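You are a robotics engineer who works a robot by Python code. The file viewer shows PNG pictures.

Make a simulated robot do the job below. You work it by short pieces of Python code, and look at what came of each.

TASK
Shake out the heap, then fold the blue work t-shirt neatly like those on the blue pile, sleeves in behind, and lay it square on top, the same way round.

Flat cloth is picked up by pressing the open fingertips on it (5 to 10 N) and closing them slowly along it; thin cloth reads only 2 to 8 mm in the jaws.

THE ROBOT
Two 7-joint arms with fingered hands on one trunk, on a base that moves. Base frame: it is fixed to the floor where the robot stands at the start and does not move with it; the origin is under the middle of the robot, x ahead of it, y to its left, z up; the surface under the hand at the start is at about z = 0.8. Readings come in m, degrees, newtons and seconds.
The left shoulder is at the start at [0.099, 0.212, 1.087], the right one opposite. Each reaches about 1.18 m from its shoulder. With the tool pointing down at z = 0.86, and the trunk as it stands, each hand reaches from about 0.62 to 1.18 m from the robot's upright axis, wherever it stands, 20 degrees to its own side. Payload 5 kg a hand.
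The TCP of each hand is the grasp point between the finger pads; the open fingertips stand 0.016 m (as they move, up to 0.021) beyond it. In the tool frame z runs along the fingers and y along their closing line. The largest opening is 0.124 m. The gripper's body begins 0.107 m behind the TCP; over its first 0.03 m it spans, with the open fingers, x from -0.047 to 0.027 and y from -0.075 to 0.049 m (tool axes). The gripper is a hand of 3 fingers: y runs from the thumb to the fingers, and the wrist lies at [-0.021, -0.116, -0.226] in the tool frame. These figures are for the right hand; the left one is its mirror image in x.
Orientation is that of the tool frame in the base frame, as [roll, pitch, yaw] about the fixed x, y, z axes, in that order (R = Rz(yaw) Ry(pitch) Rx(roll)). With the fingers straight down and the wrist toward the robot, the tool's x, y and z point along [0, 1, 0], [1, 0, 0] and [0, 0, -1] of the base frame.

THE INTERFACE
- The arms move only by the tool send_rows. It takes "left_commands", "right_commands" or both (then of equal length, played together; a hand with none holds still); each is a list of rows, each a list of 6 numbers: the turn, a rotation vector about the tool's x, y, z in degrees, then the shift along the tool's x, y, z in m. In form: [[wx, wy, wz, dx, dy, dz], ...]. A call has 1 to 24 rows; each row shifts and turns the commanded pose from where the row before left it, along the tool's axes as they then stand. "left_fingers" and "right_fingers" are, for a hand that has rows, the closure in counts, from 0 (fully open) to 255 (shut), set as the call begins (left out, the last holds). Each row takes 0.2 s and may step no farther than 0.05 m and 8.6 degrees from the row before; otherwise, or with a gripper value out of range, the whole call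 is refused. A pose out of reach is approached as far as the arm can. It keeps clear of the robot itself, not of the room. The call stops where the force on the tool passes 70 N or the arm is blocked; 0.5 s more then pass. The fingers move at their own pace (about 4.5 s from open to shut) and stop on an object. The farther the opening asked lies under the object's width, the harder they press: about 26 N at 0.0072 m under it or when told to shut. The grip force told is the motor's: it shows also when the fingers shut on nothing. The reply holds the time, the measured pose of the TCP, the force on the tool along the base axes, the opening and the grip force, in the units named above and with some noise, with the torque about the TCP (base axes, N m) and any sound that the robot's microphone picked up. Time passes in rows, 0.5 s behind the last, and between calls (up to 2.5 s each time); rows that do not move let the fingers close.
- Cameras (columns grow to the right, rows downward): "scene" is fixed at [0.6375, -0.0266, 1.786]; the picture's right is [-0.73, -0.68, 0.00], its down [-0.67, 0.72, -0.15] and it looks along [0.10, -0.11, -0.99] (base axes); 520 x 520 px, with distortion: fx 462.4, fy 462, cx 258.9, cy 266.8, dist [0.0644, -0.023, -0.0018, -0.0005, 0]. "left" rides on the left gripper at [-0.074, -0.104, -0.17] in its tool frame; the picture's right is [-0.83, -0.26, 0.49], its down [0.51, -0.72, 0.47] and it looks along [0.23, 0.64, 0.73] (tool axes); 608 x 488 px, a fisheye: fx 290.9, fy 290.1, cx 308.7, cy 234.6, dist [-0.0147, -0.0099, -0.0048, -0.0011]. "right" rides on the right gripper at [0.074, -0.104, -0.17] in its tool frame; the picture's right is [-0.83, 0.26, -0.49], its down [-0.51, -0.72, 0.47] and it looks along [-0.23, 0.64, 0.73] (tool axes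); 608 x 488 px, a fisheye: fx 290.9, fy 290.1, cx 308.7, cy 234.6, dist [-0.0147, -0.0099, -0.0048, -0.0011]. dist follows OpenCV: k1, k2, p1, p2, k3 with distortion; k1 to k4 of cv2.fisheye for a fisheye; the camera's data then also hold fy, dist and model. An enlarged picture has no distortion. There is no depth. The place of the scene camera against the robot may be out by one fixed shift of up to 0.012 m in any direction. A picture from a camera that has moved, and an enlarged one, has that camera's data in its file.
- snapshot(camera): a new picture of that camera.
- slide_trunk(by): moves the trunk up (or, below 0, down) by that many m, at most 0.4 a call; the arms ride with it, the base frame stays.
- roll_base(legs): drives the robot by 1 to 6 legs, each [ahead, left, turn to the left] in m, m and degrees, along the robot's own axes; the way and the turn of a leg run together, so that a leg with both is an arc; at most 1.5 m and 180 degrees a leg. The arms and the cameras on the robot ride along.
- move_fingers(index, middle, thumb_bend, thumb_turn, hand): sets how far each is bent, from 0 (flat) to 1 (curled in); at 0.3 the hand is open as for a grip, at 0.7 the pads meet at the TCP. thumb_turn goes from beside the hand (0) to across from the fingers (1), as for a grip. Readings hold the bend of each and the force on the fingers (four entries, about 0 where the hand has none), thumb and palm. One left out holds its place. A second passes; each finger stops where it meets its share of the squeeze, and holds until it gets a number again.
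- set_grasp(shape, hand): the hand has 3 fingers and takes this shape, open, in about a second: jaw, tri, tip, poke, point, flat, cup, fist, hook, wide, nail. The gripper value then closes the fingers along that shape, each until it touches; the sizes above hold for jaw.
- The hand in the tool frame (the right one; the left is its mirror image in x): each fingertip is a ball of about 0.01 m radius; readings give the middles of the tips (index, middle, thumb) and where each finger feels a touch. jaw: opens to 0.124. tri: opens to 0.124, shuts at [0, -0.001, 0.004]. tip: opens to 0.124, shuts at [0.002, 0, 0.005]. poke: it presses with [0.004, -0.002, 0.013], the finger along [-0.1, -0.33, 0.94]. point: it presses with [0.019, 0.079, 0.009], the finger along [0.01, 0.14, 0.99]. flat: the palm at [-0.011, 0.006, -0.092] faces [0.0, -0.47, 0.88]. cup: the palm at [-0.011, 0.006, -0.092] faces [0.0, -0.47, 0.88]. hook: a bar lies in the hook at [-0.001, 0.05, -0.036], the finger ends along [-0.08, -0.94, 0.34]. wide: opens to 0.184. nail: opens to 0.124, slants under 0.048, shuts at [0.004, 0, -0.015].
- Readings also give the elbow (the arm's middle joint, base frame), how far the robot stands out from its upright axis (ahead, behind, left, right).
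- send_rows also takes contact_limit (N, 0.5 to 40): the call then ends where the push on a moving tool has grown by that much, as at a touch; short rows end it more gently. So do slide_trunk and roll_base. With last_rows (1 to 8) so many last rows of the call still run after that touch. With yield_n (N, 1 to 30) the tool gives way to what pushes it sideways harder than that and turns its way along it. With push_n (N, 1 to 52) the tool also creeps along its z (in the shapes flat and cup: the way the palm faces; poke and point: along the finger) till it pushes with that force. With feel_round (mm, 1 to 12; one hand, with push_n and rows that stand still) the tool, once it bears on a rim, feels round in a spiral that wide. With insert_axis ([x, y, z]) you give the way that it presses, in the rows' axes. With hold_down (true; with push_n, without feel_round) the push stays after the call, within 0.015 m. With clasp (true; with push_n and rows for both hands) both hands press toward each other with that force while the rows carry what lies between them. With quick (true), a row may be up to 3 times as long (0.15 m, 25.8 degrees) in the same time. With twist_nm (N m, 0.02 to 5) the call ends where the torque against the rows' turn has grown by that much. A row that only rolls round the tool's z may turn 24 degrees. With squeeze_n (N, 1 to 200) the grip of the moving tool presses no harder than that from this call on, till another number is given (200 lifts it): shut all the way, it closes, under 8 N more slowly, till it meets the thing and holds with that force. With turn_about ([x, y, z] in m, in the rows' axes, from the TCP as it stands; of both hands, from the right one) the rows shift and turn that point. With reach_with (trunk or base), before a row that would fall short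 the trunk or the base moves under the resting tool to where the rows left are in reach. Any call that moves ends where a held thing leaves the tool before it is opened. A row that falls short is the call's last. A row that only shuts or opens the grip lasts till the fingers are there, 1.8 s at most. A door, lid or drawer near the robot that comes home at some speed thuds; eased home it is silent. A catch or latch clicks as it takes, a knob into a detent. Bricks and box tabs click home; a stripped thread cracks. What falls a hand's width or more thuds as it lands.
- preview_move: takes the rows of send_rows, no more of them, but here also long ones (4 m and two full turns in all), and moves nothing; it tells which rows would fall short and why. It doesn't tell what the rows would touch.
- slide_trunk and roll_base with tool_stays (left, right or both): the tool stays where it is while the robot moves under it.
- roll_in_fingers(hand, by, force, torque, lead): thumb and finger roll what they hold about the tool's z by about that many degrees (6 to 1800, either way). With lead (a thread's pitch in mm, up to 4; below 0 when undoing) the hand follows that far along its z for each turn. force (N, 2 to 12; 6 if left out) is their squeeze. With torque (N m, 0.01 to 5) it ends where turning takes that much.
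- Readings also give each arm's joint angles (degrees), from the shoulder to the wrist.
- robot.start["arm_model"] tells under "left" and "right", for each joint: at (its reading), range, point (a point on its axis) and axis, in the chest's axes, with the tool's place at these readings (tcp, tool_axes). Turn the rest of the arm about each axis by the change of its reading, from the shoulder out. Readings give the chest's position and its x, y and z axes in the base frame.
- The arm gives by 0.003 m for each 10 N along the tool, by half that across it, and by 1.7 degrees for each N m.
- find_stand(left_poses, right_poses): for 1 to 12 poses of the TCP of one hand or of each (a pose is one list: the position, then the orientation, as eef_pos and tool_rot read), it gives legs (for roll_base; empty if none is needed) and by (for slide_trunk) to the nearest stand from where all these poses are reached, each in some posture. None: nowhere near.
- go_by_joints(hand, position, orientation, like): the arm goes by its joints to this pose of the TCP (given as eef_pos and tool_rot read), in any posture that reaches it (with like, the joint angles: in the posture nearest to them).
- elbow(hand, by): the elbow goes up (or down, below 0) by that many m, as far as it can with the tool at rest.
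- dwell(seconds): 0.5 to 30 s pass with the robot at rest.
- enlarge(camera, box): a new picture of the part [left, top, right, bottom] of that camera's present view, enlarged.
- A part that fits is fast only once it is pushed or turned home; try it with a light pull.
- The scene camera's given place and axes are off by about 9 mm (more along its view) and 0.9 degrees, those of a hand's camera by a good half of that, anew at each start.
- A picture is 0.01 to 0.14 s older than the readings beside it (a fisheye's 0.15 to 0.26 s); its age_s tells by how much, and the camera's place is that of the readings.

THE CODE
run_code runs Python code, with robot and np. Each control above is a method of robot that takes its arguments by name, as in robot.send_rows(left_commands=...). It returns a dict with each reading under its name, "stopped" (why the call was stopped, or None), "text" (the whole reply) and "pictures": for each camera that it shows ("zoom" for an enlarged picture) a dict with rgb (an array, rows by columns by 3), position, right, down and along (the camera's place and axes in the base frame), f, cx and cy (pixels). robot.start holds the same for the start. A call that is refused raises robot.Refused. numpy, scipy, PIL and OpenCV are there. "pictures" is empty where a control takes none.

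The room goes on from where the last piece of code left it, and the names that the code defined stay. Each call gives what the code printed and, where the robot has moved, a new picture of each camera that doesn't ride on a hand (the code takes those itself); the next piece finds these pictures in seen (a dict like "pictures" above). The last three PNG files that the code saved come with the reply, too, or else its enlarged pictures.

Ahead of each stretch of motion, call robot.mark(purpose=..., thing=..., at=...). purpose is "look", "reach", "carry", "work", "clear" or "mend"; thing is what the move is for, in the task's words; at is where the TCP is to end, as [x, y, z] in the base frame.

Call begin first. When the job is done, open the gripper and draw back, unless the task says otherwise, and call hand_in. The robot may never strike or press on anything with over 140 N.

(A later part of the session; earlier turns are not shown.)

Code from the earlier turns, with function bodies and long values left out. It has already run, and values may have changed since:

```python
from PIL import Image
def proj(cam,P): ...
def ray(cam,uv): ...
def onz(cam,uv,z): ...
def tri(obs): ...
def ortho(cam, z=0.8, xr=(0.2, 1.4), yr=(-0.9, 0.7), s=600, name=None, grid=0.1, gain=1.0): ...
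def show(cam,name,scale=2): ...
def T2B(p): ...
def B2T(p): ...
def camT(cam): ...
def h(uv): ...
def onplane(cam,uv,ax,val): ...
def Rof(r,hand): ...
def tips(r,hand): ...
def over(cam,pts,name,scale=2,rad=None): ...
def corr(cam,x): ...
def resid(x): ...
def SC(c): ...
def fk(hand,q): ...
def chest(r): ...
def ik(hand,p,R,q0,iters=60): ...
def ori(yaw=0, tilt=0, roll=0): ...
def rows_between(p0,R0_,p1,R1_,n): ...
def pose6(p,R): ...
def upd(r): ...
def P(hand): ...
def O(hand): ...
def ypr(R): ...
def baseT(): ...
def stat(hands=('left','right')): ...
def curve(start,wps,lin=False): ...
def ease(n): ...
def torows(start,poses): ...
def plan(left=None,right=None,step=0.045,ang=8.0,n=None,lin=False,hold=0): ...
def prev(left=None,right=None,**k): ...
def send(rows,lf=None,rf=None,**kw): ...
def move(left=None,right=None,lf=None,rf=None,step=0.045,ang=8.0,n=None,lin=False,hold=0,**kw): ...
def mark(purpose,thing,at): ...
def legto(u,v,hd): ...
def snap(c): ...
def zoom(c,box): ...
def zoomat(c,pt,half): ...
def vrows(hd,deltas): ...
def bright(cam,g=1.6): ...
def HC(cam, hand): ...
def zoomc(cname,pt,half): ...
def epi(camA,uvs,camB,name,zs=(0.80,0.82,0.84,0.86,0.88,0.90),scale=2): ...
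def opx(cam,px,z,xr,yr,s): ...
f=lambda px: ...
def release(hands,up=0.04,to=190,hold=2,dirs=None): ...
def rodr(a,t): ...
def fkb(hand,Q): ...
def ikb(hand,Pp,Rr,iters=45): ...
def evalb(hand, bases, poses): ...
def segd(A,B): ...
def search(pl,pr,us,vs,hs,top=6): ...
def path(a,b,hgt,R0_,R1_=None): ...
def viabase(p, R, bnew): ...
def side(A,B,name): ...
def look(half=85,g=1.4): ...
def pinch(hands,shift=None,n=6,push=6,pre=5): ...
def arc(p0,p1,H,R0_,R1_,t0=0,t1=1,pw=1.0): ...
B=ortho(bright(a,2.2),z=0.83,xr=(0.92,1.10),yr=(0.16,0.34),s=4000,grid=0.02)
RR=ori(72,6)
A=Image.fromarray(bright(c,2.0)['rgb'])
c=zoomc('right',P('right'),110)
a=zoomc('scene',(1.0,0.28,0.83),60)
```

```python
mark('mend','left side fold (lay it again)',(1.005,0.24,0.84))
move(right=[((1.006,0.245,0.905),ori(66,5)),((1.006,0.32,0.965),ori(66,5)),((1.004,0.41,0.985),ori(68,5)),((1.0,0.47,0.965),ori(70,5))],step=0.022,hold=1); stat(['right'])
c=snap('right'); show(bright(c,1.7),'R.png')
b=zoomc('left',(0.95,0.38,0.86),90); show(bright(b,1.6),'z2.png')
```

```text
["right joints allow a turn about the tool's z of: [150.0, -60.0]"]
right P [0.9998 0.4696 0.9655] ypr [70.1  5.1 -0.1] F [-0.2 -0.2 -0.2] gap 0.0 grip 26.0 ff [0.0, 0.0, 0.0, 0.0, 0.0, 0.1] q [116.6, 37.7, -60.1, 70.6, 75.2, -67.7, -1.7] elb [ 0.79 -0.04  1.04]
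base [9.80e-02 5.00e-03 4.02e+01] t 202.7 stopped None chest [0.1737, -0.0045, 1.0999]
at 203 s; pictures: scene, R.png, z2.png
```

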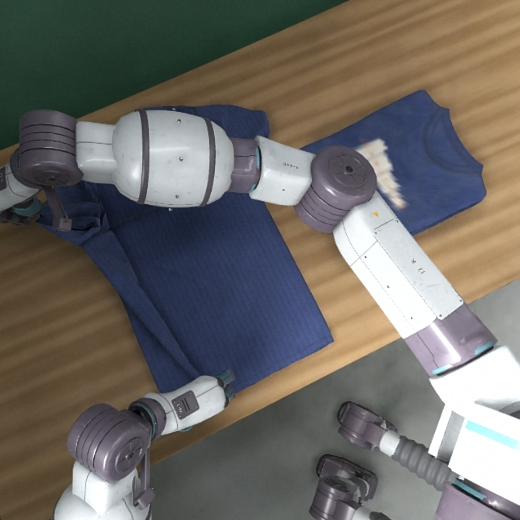

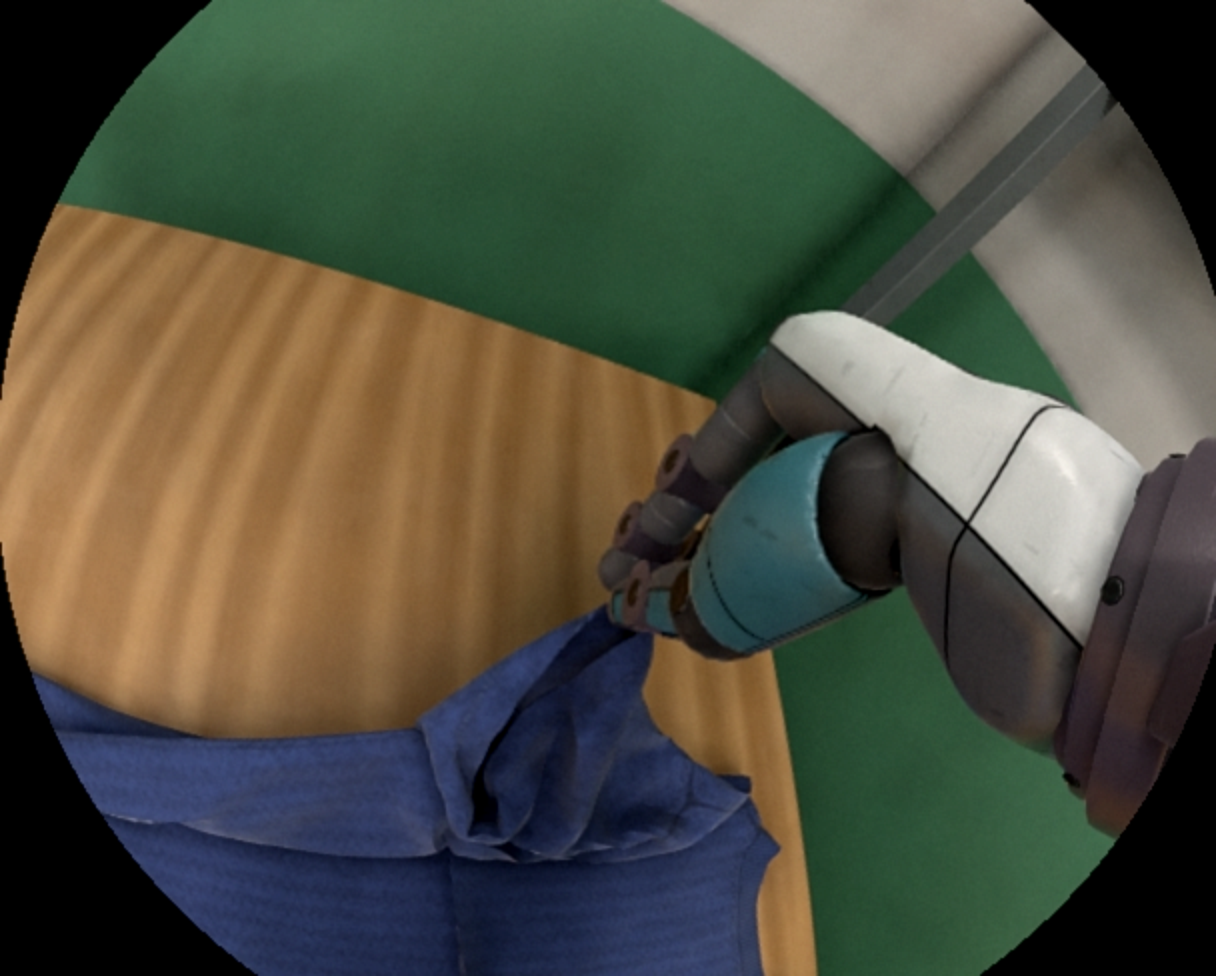

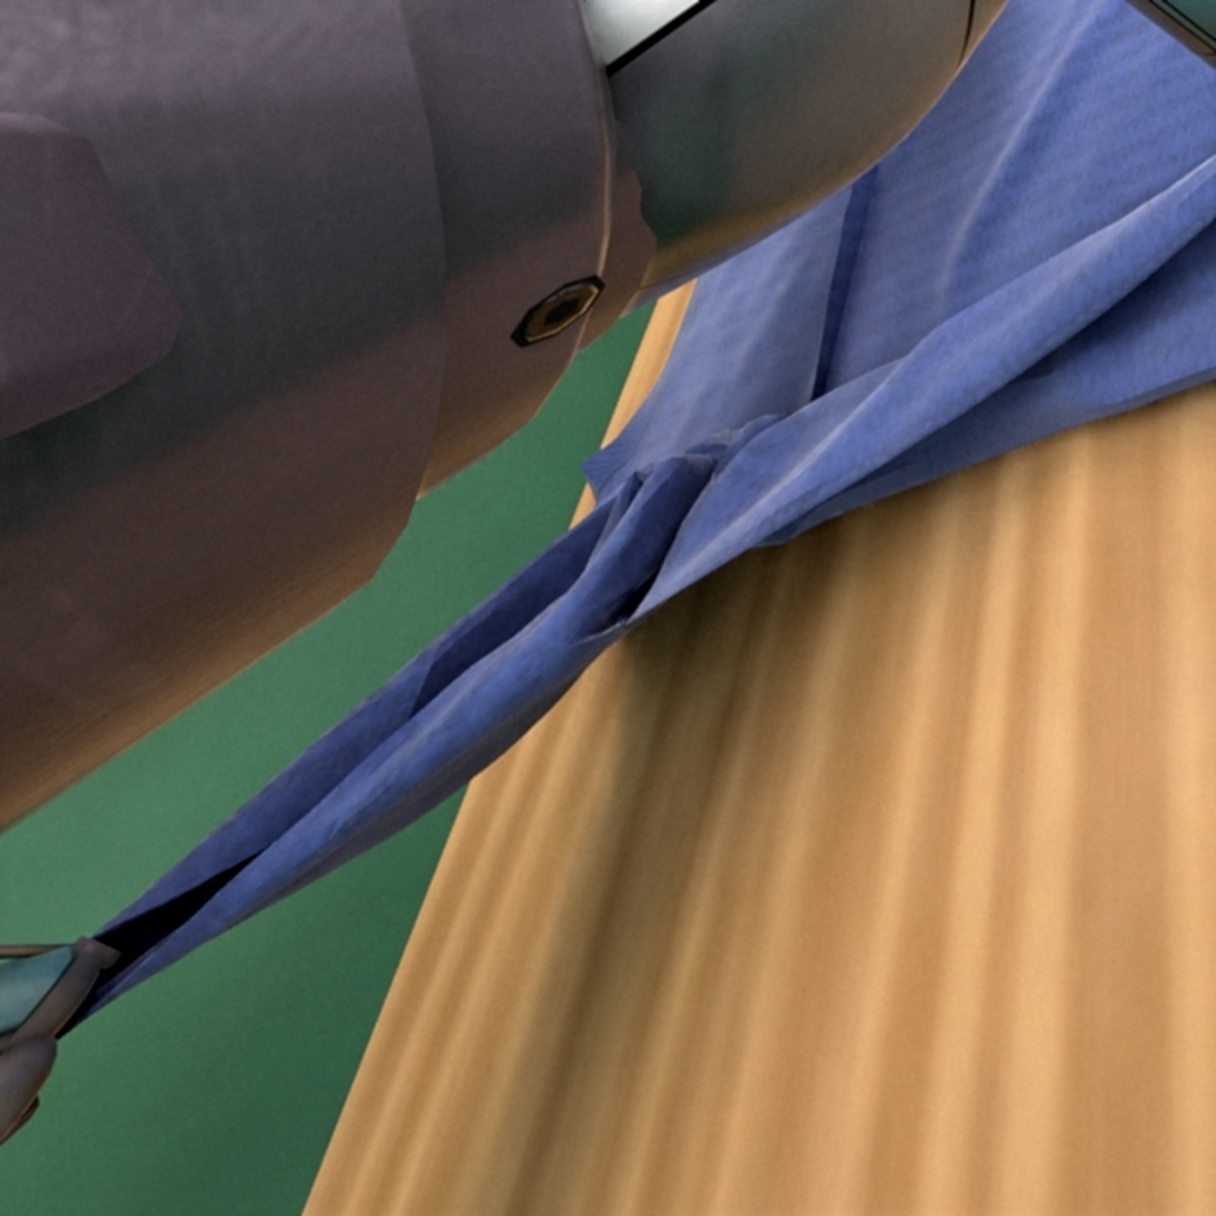

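```python
move(right=[((1.0,0.485,0.998),ori(66,5))],step=0.012,hold=2); stat(['right'])
c=zoom('right',[130,260,430,488]); show(bright(c,1.8),'R.png')
b=zoomc('left',(0.95,0.40,0.87),90); show(bright(b,1.6),'z2.png')
cs=zoom('scene',[0,110,340,450]); ortho(bright(cs,1.6),z=0.81,xr=(0.48,1.25),yr=(0.1,0.65),s=1300,grid=0.05,name='o0.png')
```

```text
["right joints allow a turn about the tool's z of: [130.0, -60.0]"]
right P [1.0008 0.4847 0.9982] ypr [65.8  5.   0.2] F [-0.1 -0.3  0.1] gap 0.0 grip 26.6 ff [0.0, 0.0, 0.0, 0.0, 0.0, 0.0] q [119.3, 35.5, -60.2, 68.9, 72.3, -69.8, 3.5] elb [ 0.79 -0.02  1.06]
base [9.80e-02 5.00e-03 4.02e+01] t 204.1 stopped None chest [0.1737, -0.0045, 1.0999]
at 207 s; pictures: scene, R.png, z2.png, o0.png
```

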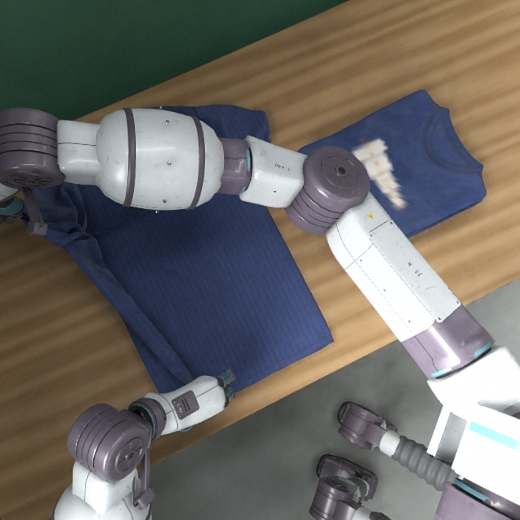

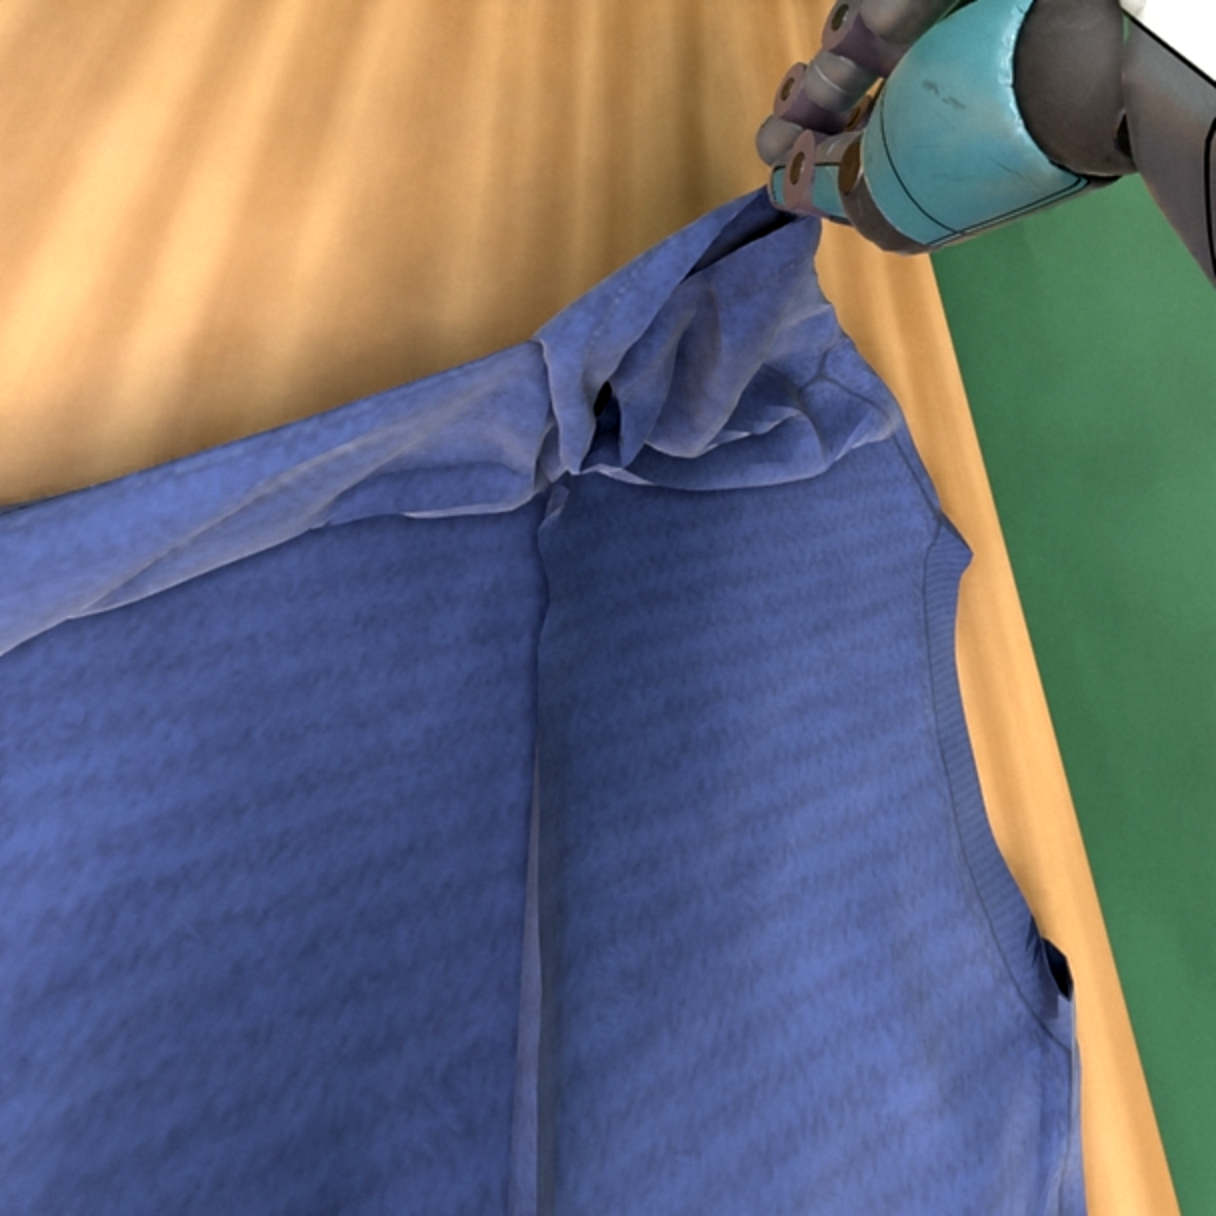

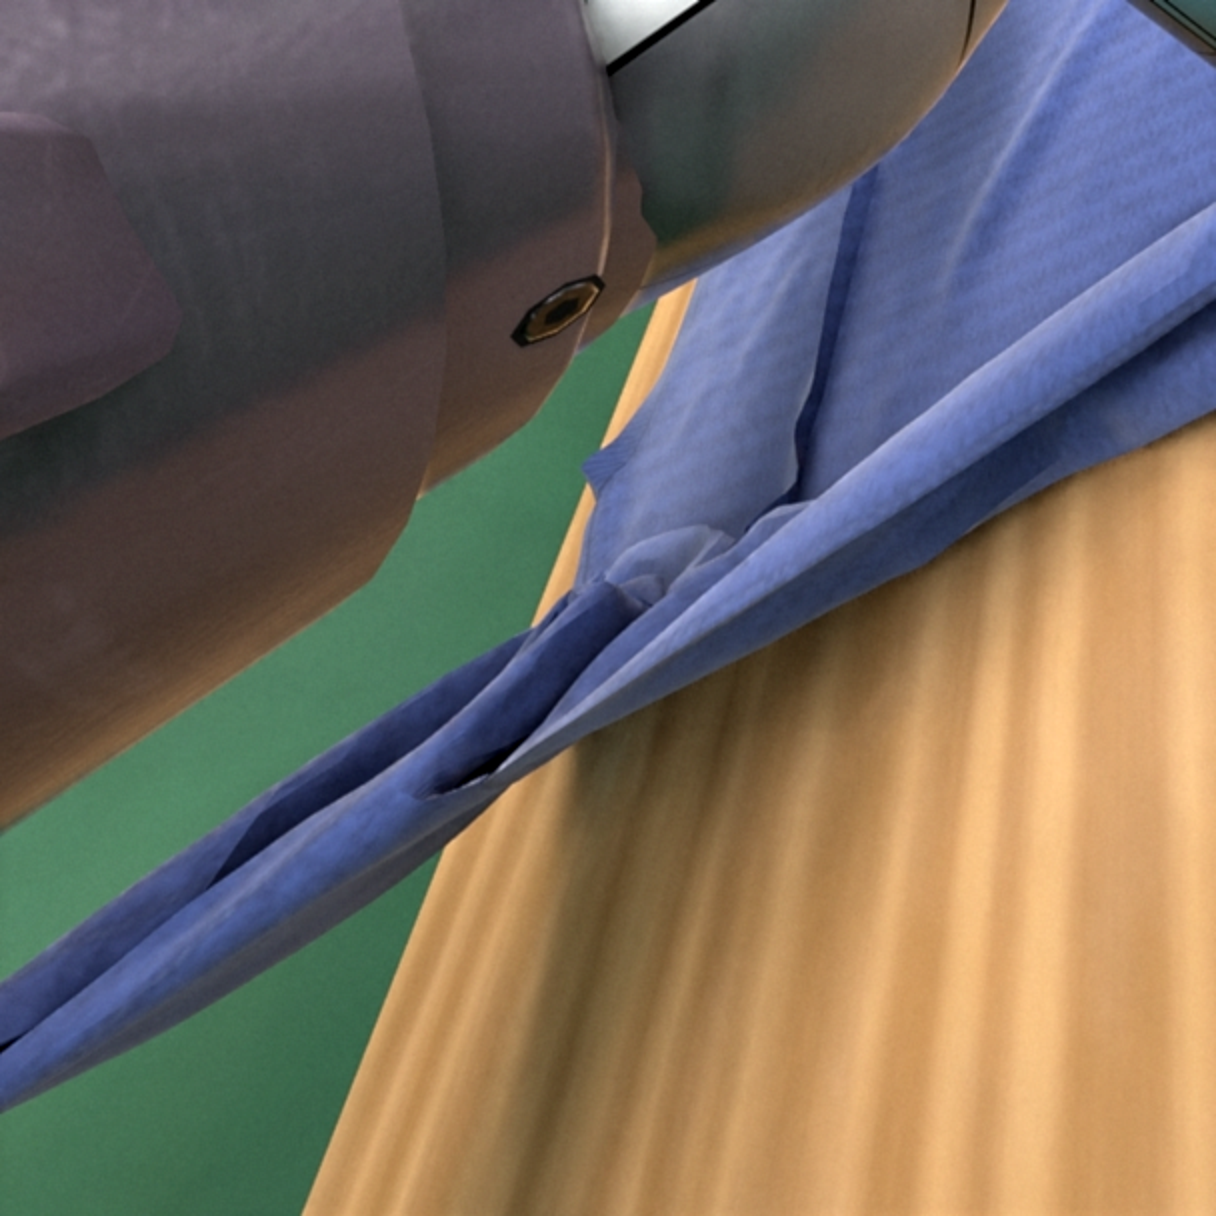

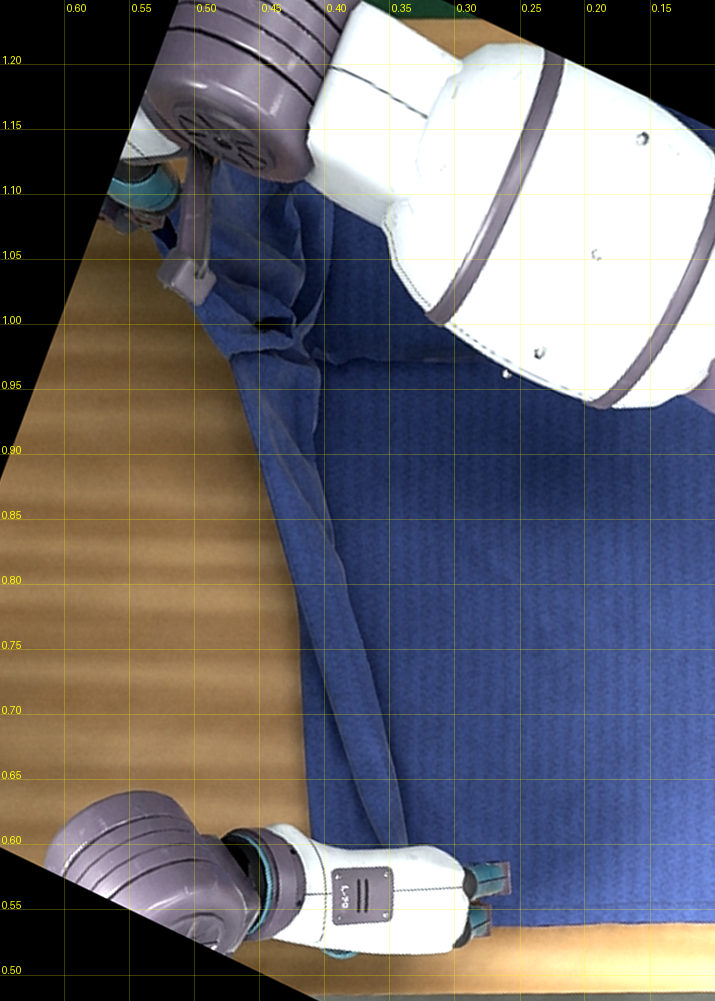

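```python
mark('mend','left sleeve (lay out flat again)',(0.997,0.605,0.835))
w=[((0.999,0.545,0.945),ori(60,5)),((0.998,0.59,0.88),ori(55,4)),((0.997,0.605,0.838),ori(52,3))]
prev(right=w)
move(right=w,step=0.02,hold=1); stat(['right'])
c=snap('right'); show(bright(c,1.7),'R.png')
b=snap('left'); show(bright(b,1.3),'L.png')
cs=zoom('scene',[0,110,340,450]); ortho(bright(cs,1.6),z=0.81,xr=(0.48,1.25),yr=(0.1,0.65),s=1300,grid=0.05,name='o0.png')
```

```text
5 rows; every row is in reach
right fingertips at the last pose, as now bent (base frame): [[1.147, 0.218, 0.833], [1.156, 0.194, 0.834], [1.143, 0.205, 0.834]]
["right joints allow a turn about the tool's z of: [80.0, -40.0]"]
right P [0.996  0.6048 0.838 ] ypr [52.2  3.1 -0. ] F [ 0.1 -0.3 -0.2] gap 0.0 grip 25.7 ff [0.0, 0.1, 0.1, 0.0, 0.0, 0.0] q [114.4, 21.1, -67.4, 53.8, 57.5, -59.8, 19.9] elb [0.75 0.09 1.01]
base [9.80e-02 5.00e-03 4.02e+01] t 209.4 stopped None chest [0.1738, -0.0043, 1.0995]
at 210 s; pictures: scene, R.png, L.png, o0.png
```

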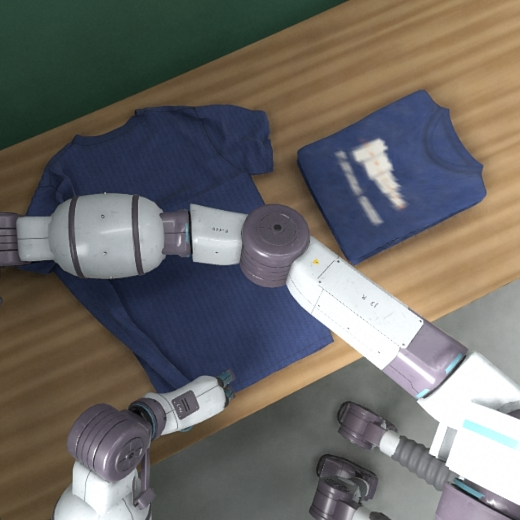

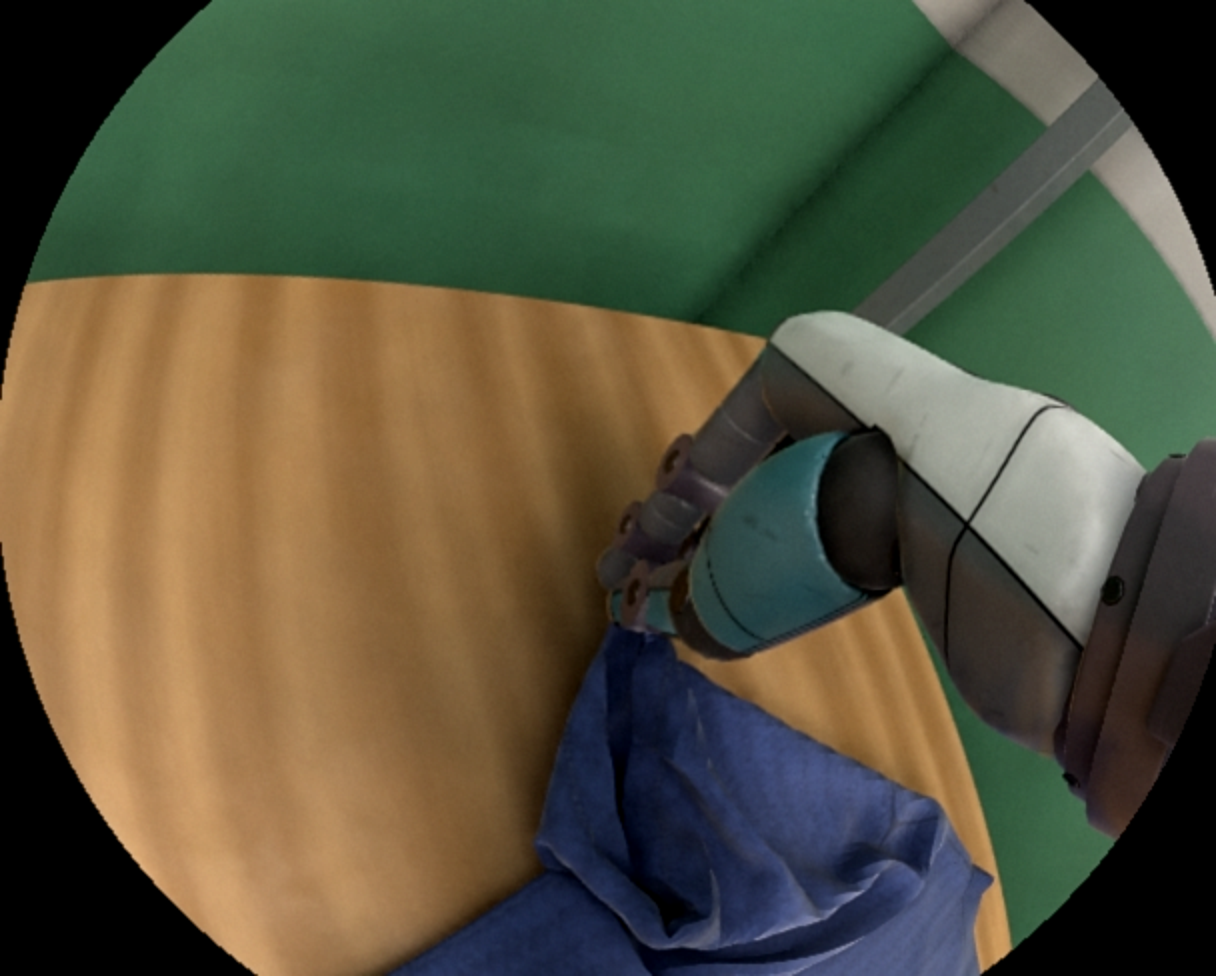

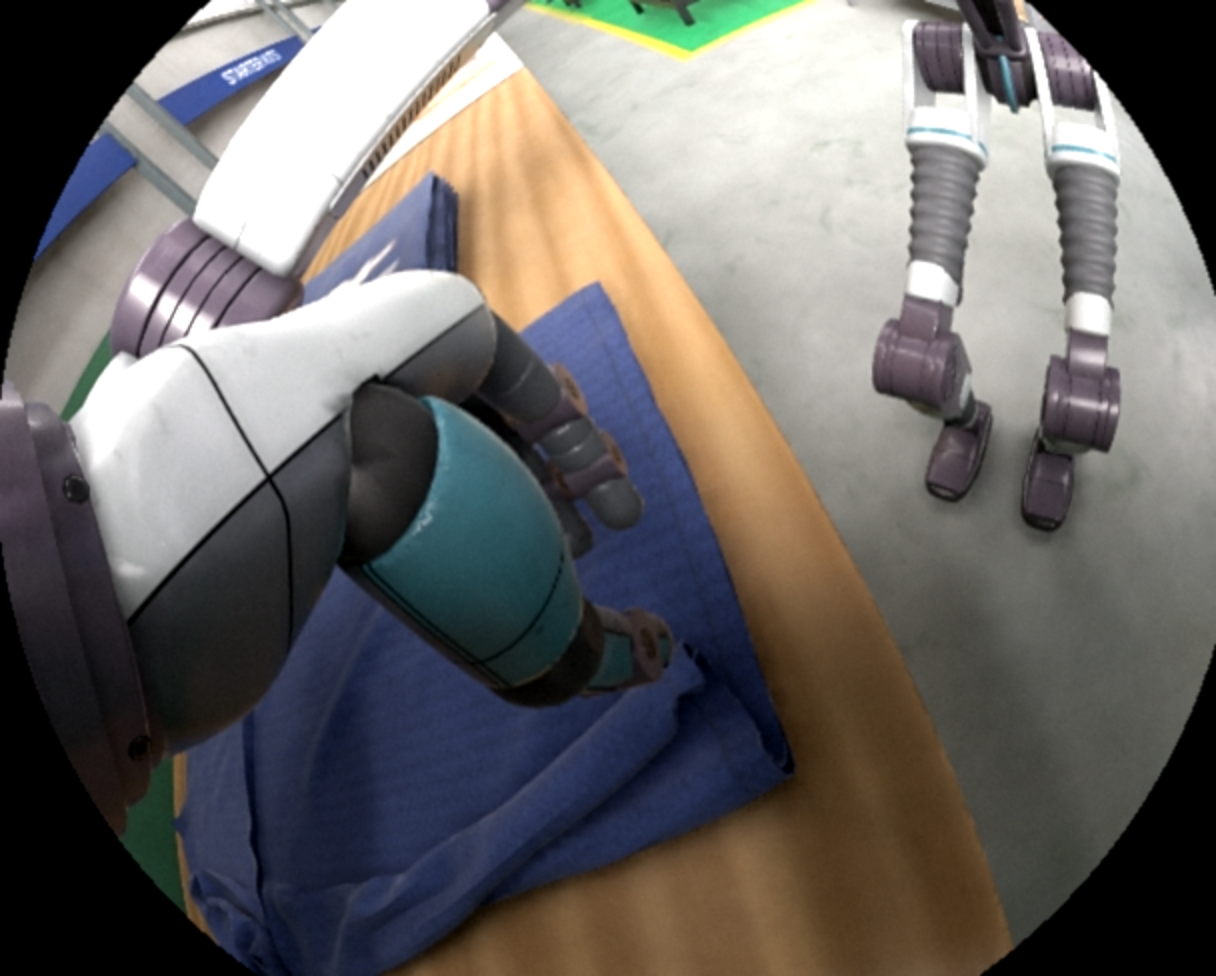

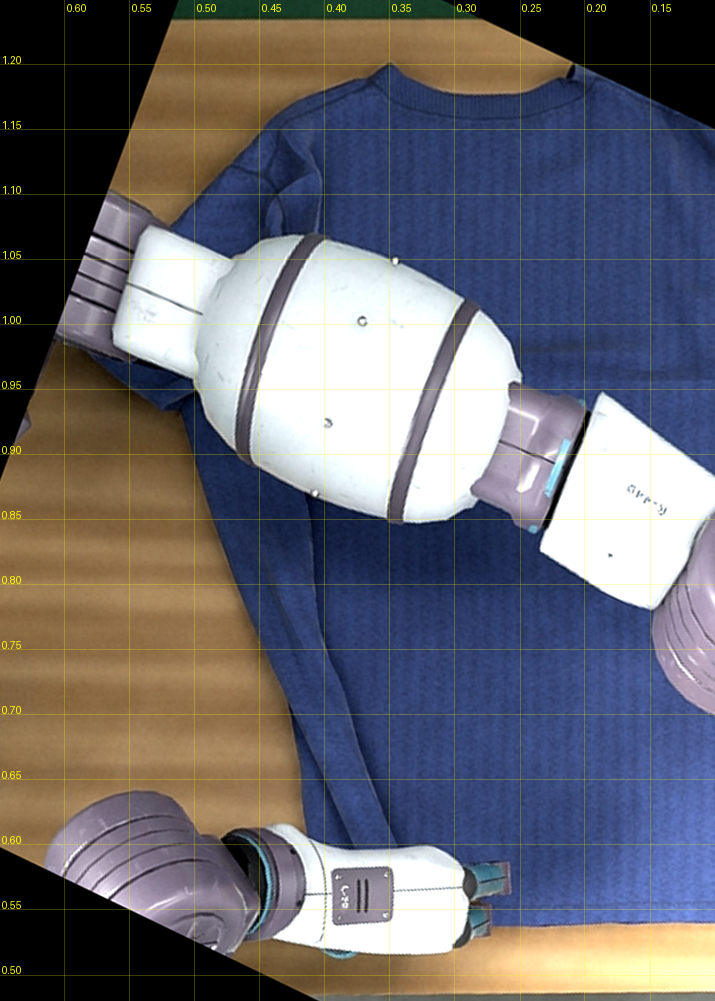

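```python
w=[((1.02,0.622,0.845),ori(50,3)),((1.04,0.636,0.836),ori(50,3))]
move(right=w,step=0.012,hold=1); stat(['right'])
c=zoom('right',[190,250,500,488]); show(bright(c,2.0),'R.png')
cs=zoom('scene',[0,110,340,450]); ortho(bright(cs,1.6),z=0.81,xr=(0.48,1.25),yr=(0.1,0.65),s=1300,grid=0.05,name='o0.png')
```

```text
["right joints allow a turn about the tool's z of: [40.0, -10.0]"]
right P [1.0407 0.6352 0.8362] ypr [49.9  3.  -0.2] F [-0.4 -0.7 -0.1] gap 0.0 grip 25.7 ff [0.1, 0.0, 0.0, 0.0, 0.1, 0.0] q [117.7, 11.0, -65.2, 31.5, 59.3, -55.2, 9.9] elb [0.71 0.17 1.03]
base [9.80e-02 5.00e-03 4.02e+01] t 211.4 stopped None chest [0.1737, -0.0045, 1.0995]
at 211 s; pictures: scene, R.png, o0.png
```

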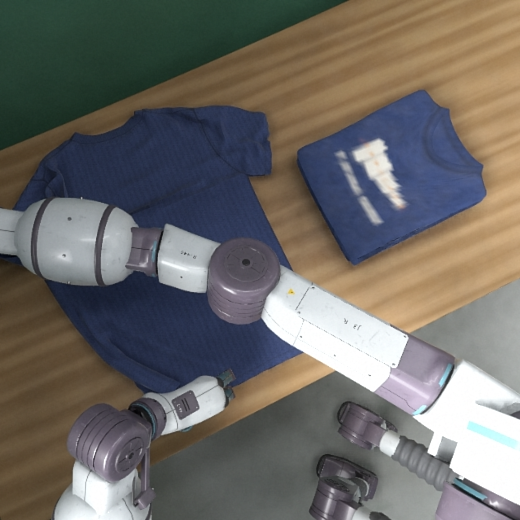

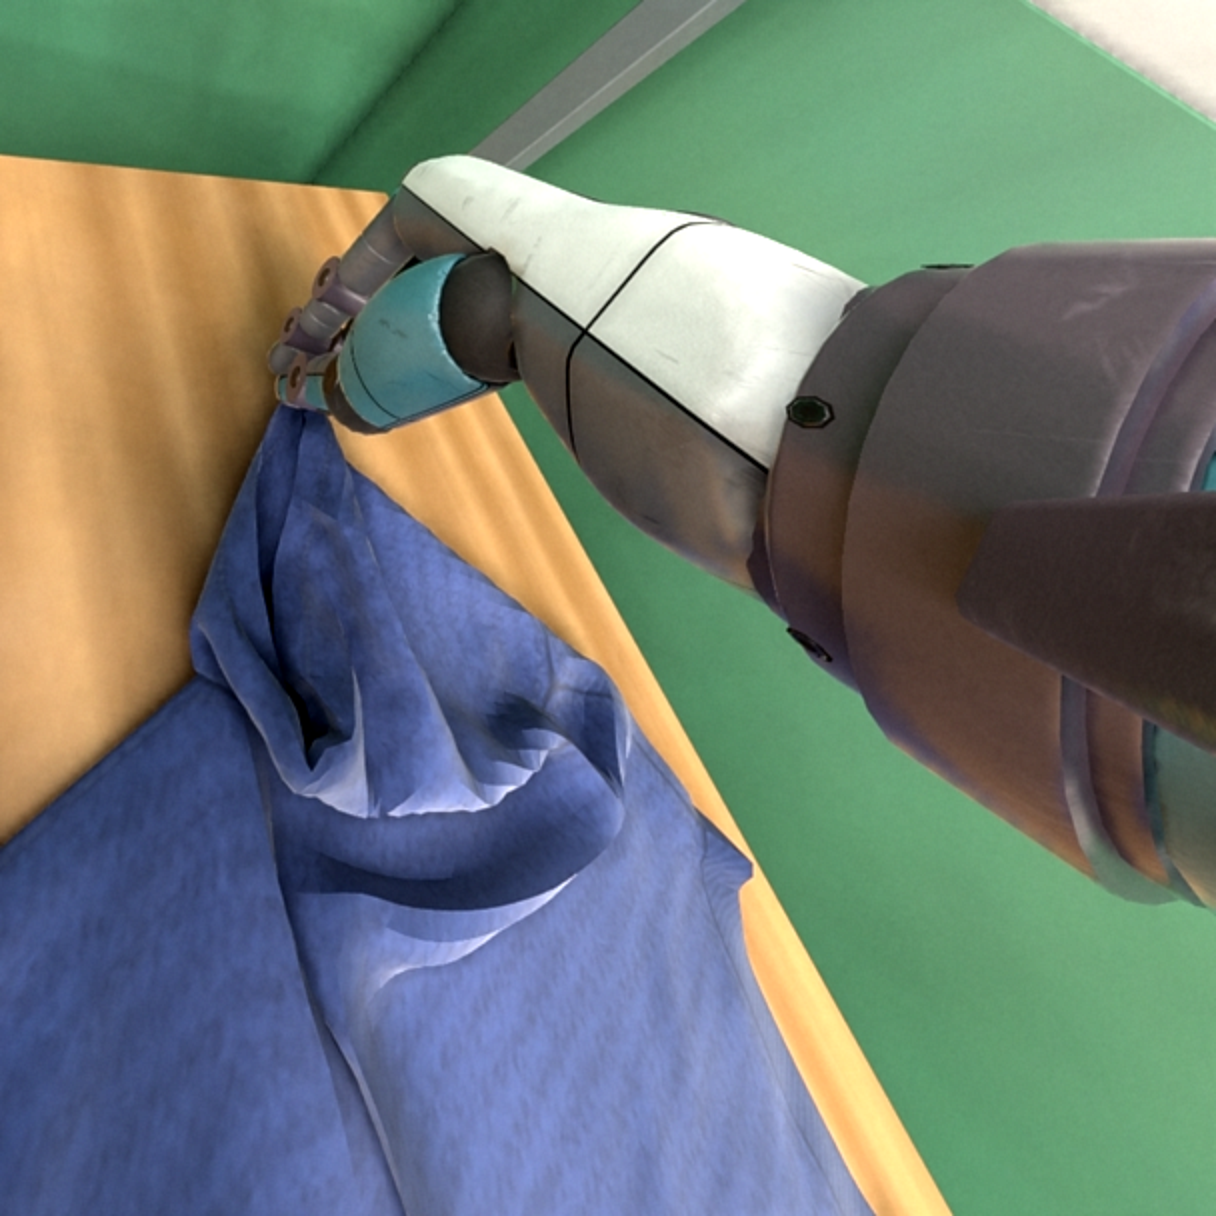

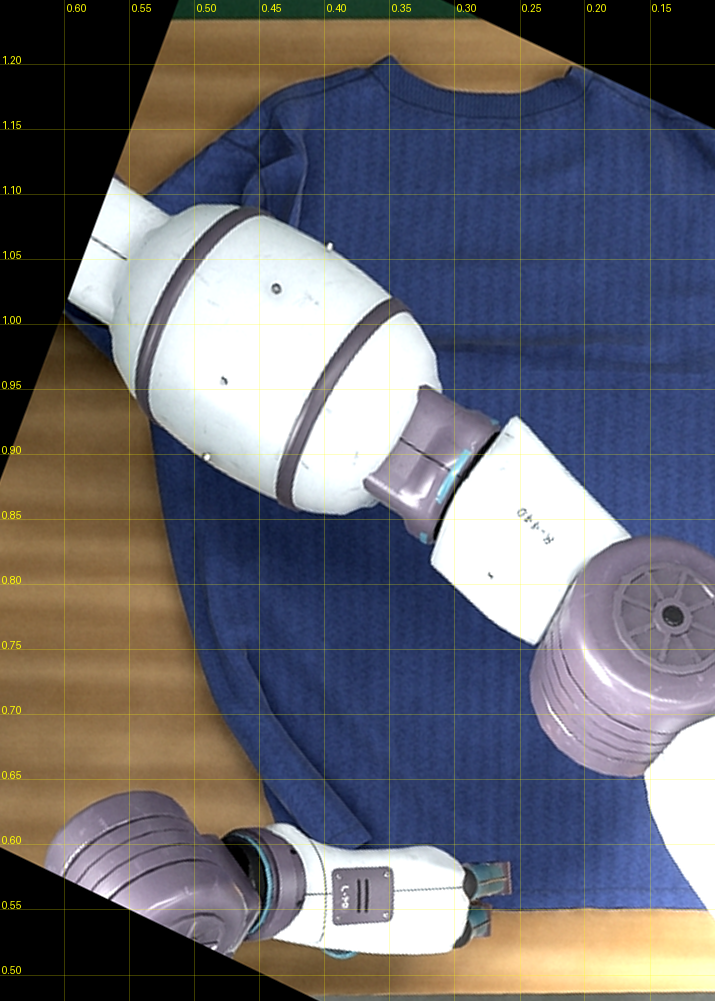

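```python
mark('mend','left cuff (turned-back layer)',(1.02,0.48,0.83))
move(right=[((1.03,0.625,0.832),None)],step=0.012)
send({'right':[[0.]*6]*2},rf=175)
move(right=[((1.03,0.622,0.875),ori(52,4)),((1.03,0.55,0.93),ori(70,5))],step=0.025,hold=1); stat(['right'])
c=zoomc('right',(1.02,0.50,0.82),105); show(bright(c,2.0),'R.png')
ortho(bright(c,2.0),z=0.82,xr=(0.88,1.2),yr=(0.36,0.68),s=3000,grid=0.02,name='o0.png')
b=zoomc('left',(1.02,0.5,0.82),50); show(bright(b,1.6),'z2.png')
```

```text
["right joints allow a turn about the tool's z of: [50.0, -20.0]"]
["right joints allow a turn about the tool's z of: [50.0, -20.0]"]
["right joints allow a turn about the tool's z of: [110.0, -30.0]"]
right P [1.0296 0.5494 0.93  ] ypr [69.8  5.   0.2] F [-0.1 -0.  -0.1] gap 0.0389 grip 0.1 ff [0.0, 0.0, 0.0, 0.0, 0.0, 0.0] q [117.4, 25.6, -59.0, 51.7, 73.0, -64.3, -9.4] elb [0.77 0.06 1.04]
base [9.80e-02 5.00e-03 4.02e+01] t 215.7 stopped None chest [0.174, -0.0048, 1.0992]
at 216 s; pictures: scene, R.png, o0.png, z2.png
```

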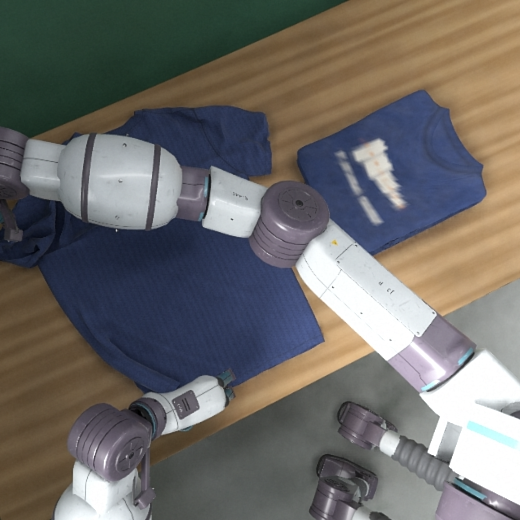

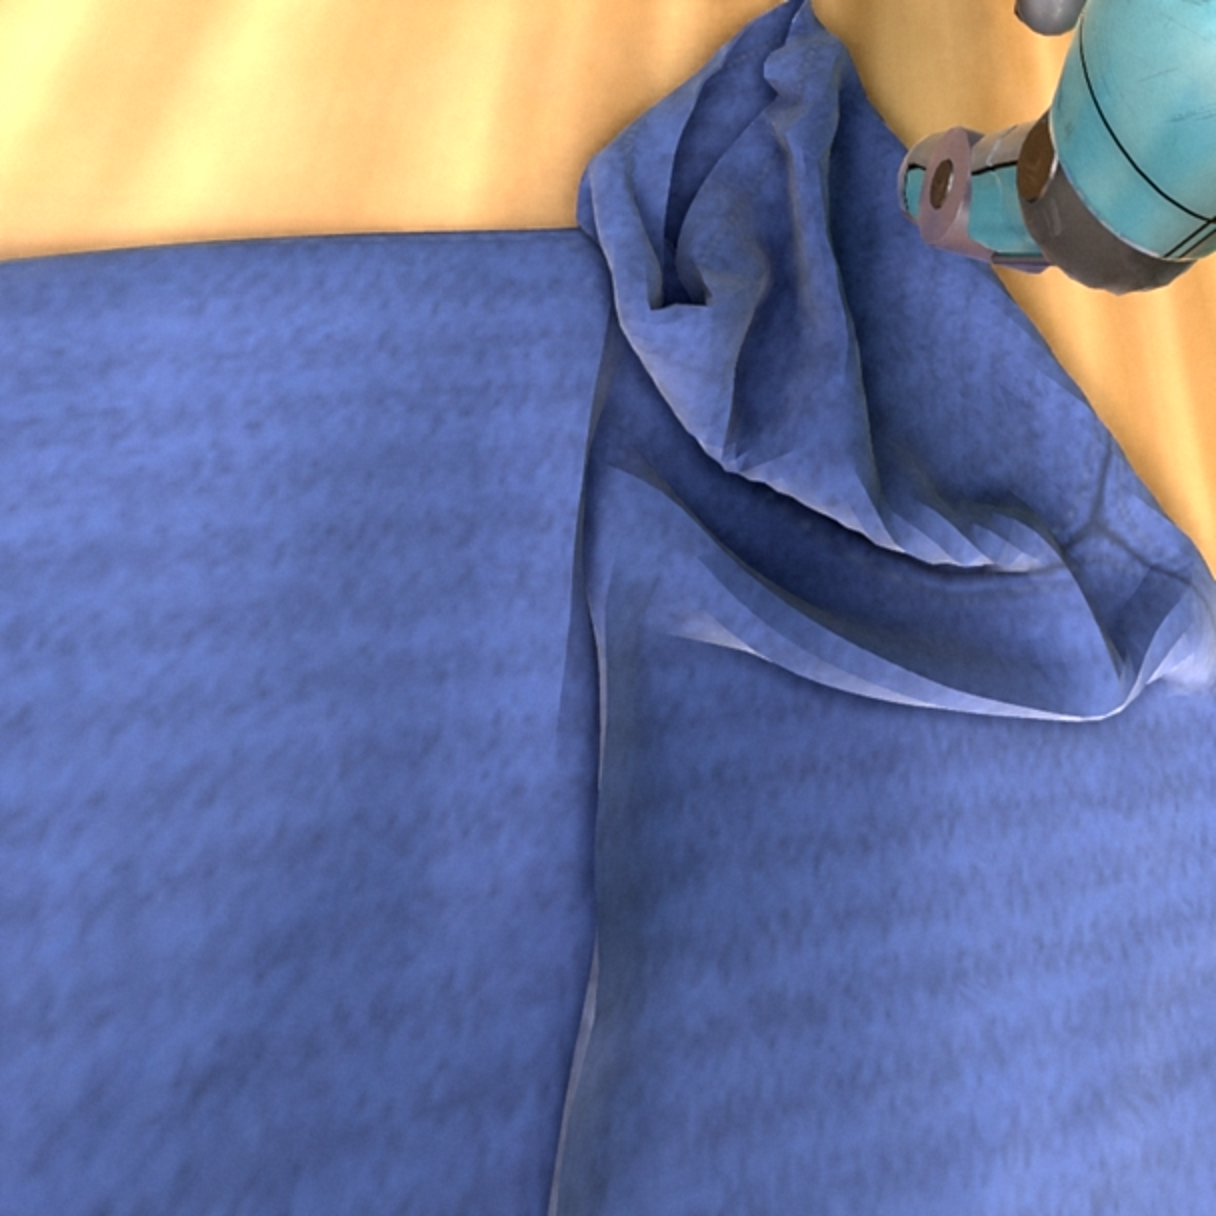

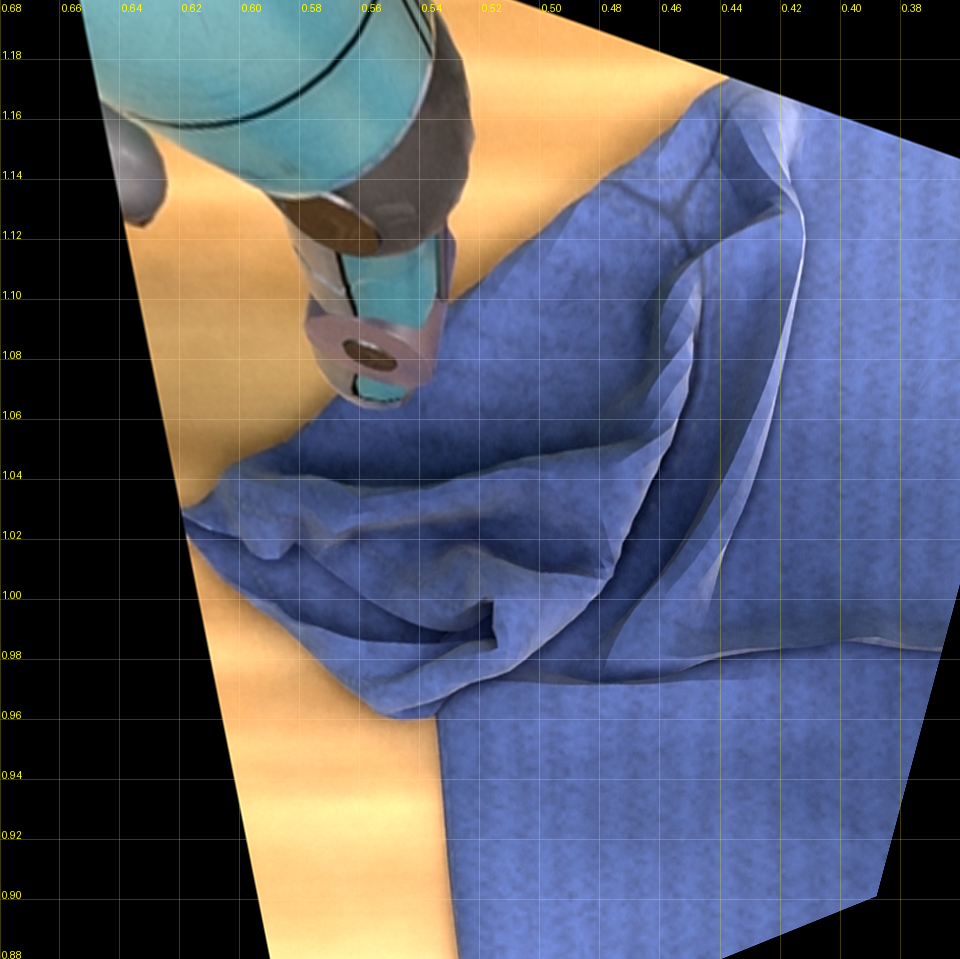

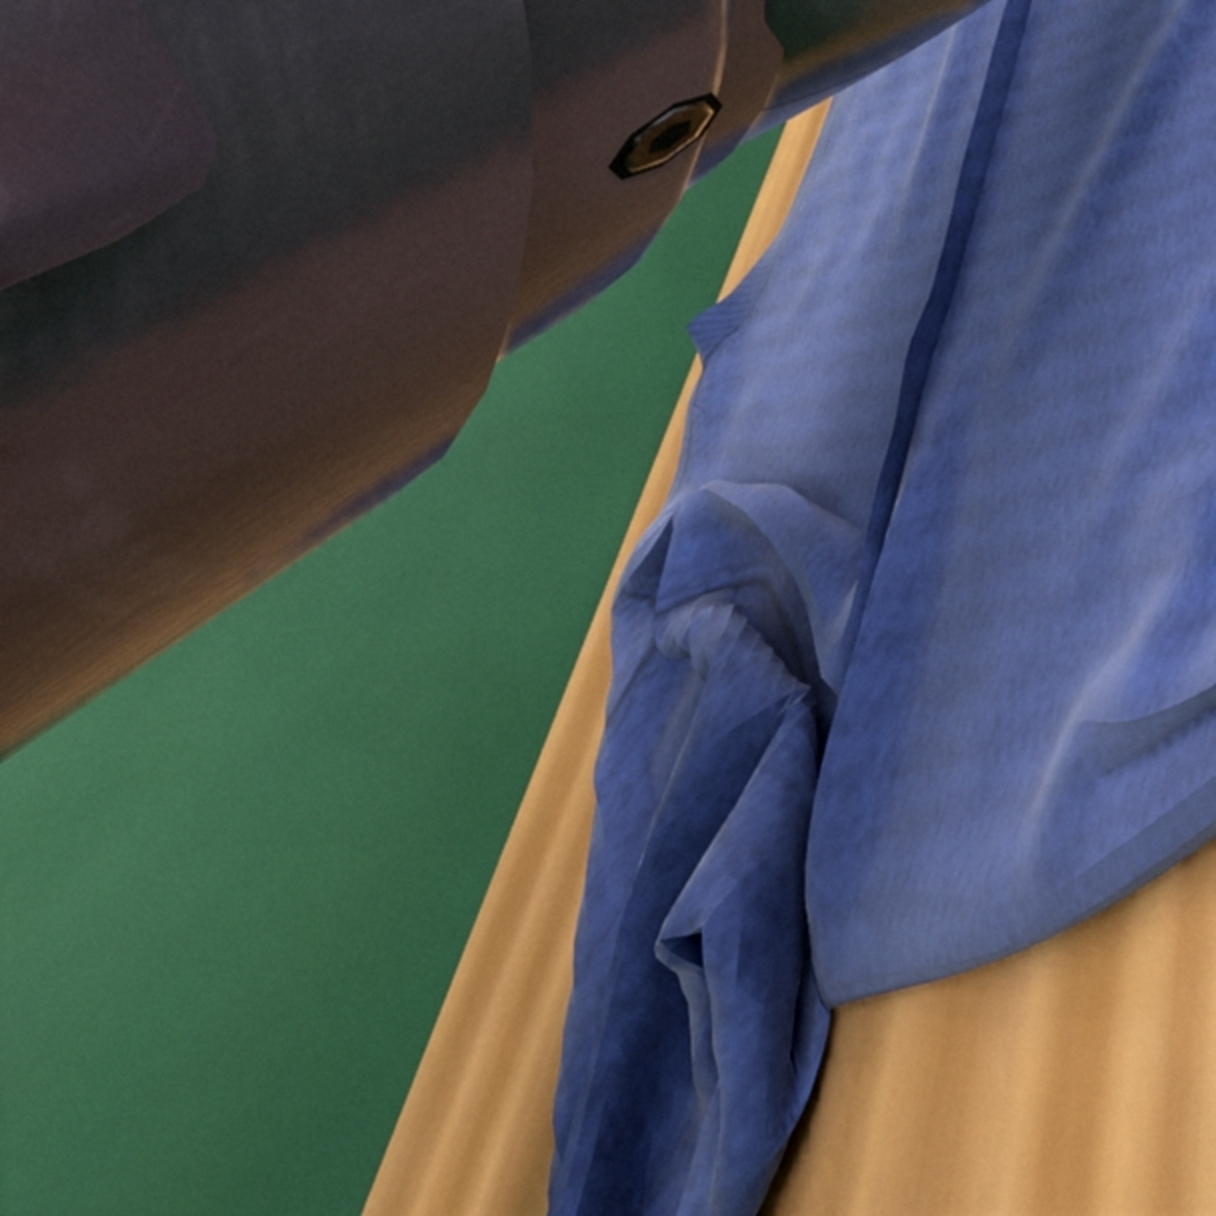

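```python
c=zoomc('right',(1.005,0.54,0.825),52); show(bright(c,2.0),'R.png')
a=zoomc('scene',(1.0,0.52,0.82),44); show(bright(a,2.6),'z1.png')
b=zoomc('left',(1.0,0.54,0.82),50)
print(tri([(c,h((600,700))),(a,h((500,500)))]))
```

```text
(array([1.01452364, 0.52882029, 0.76533559]), array([0.0093, 0.0093]))
at 216 s; pictures: R.png, z1.png
```

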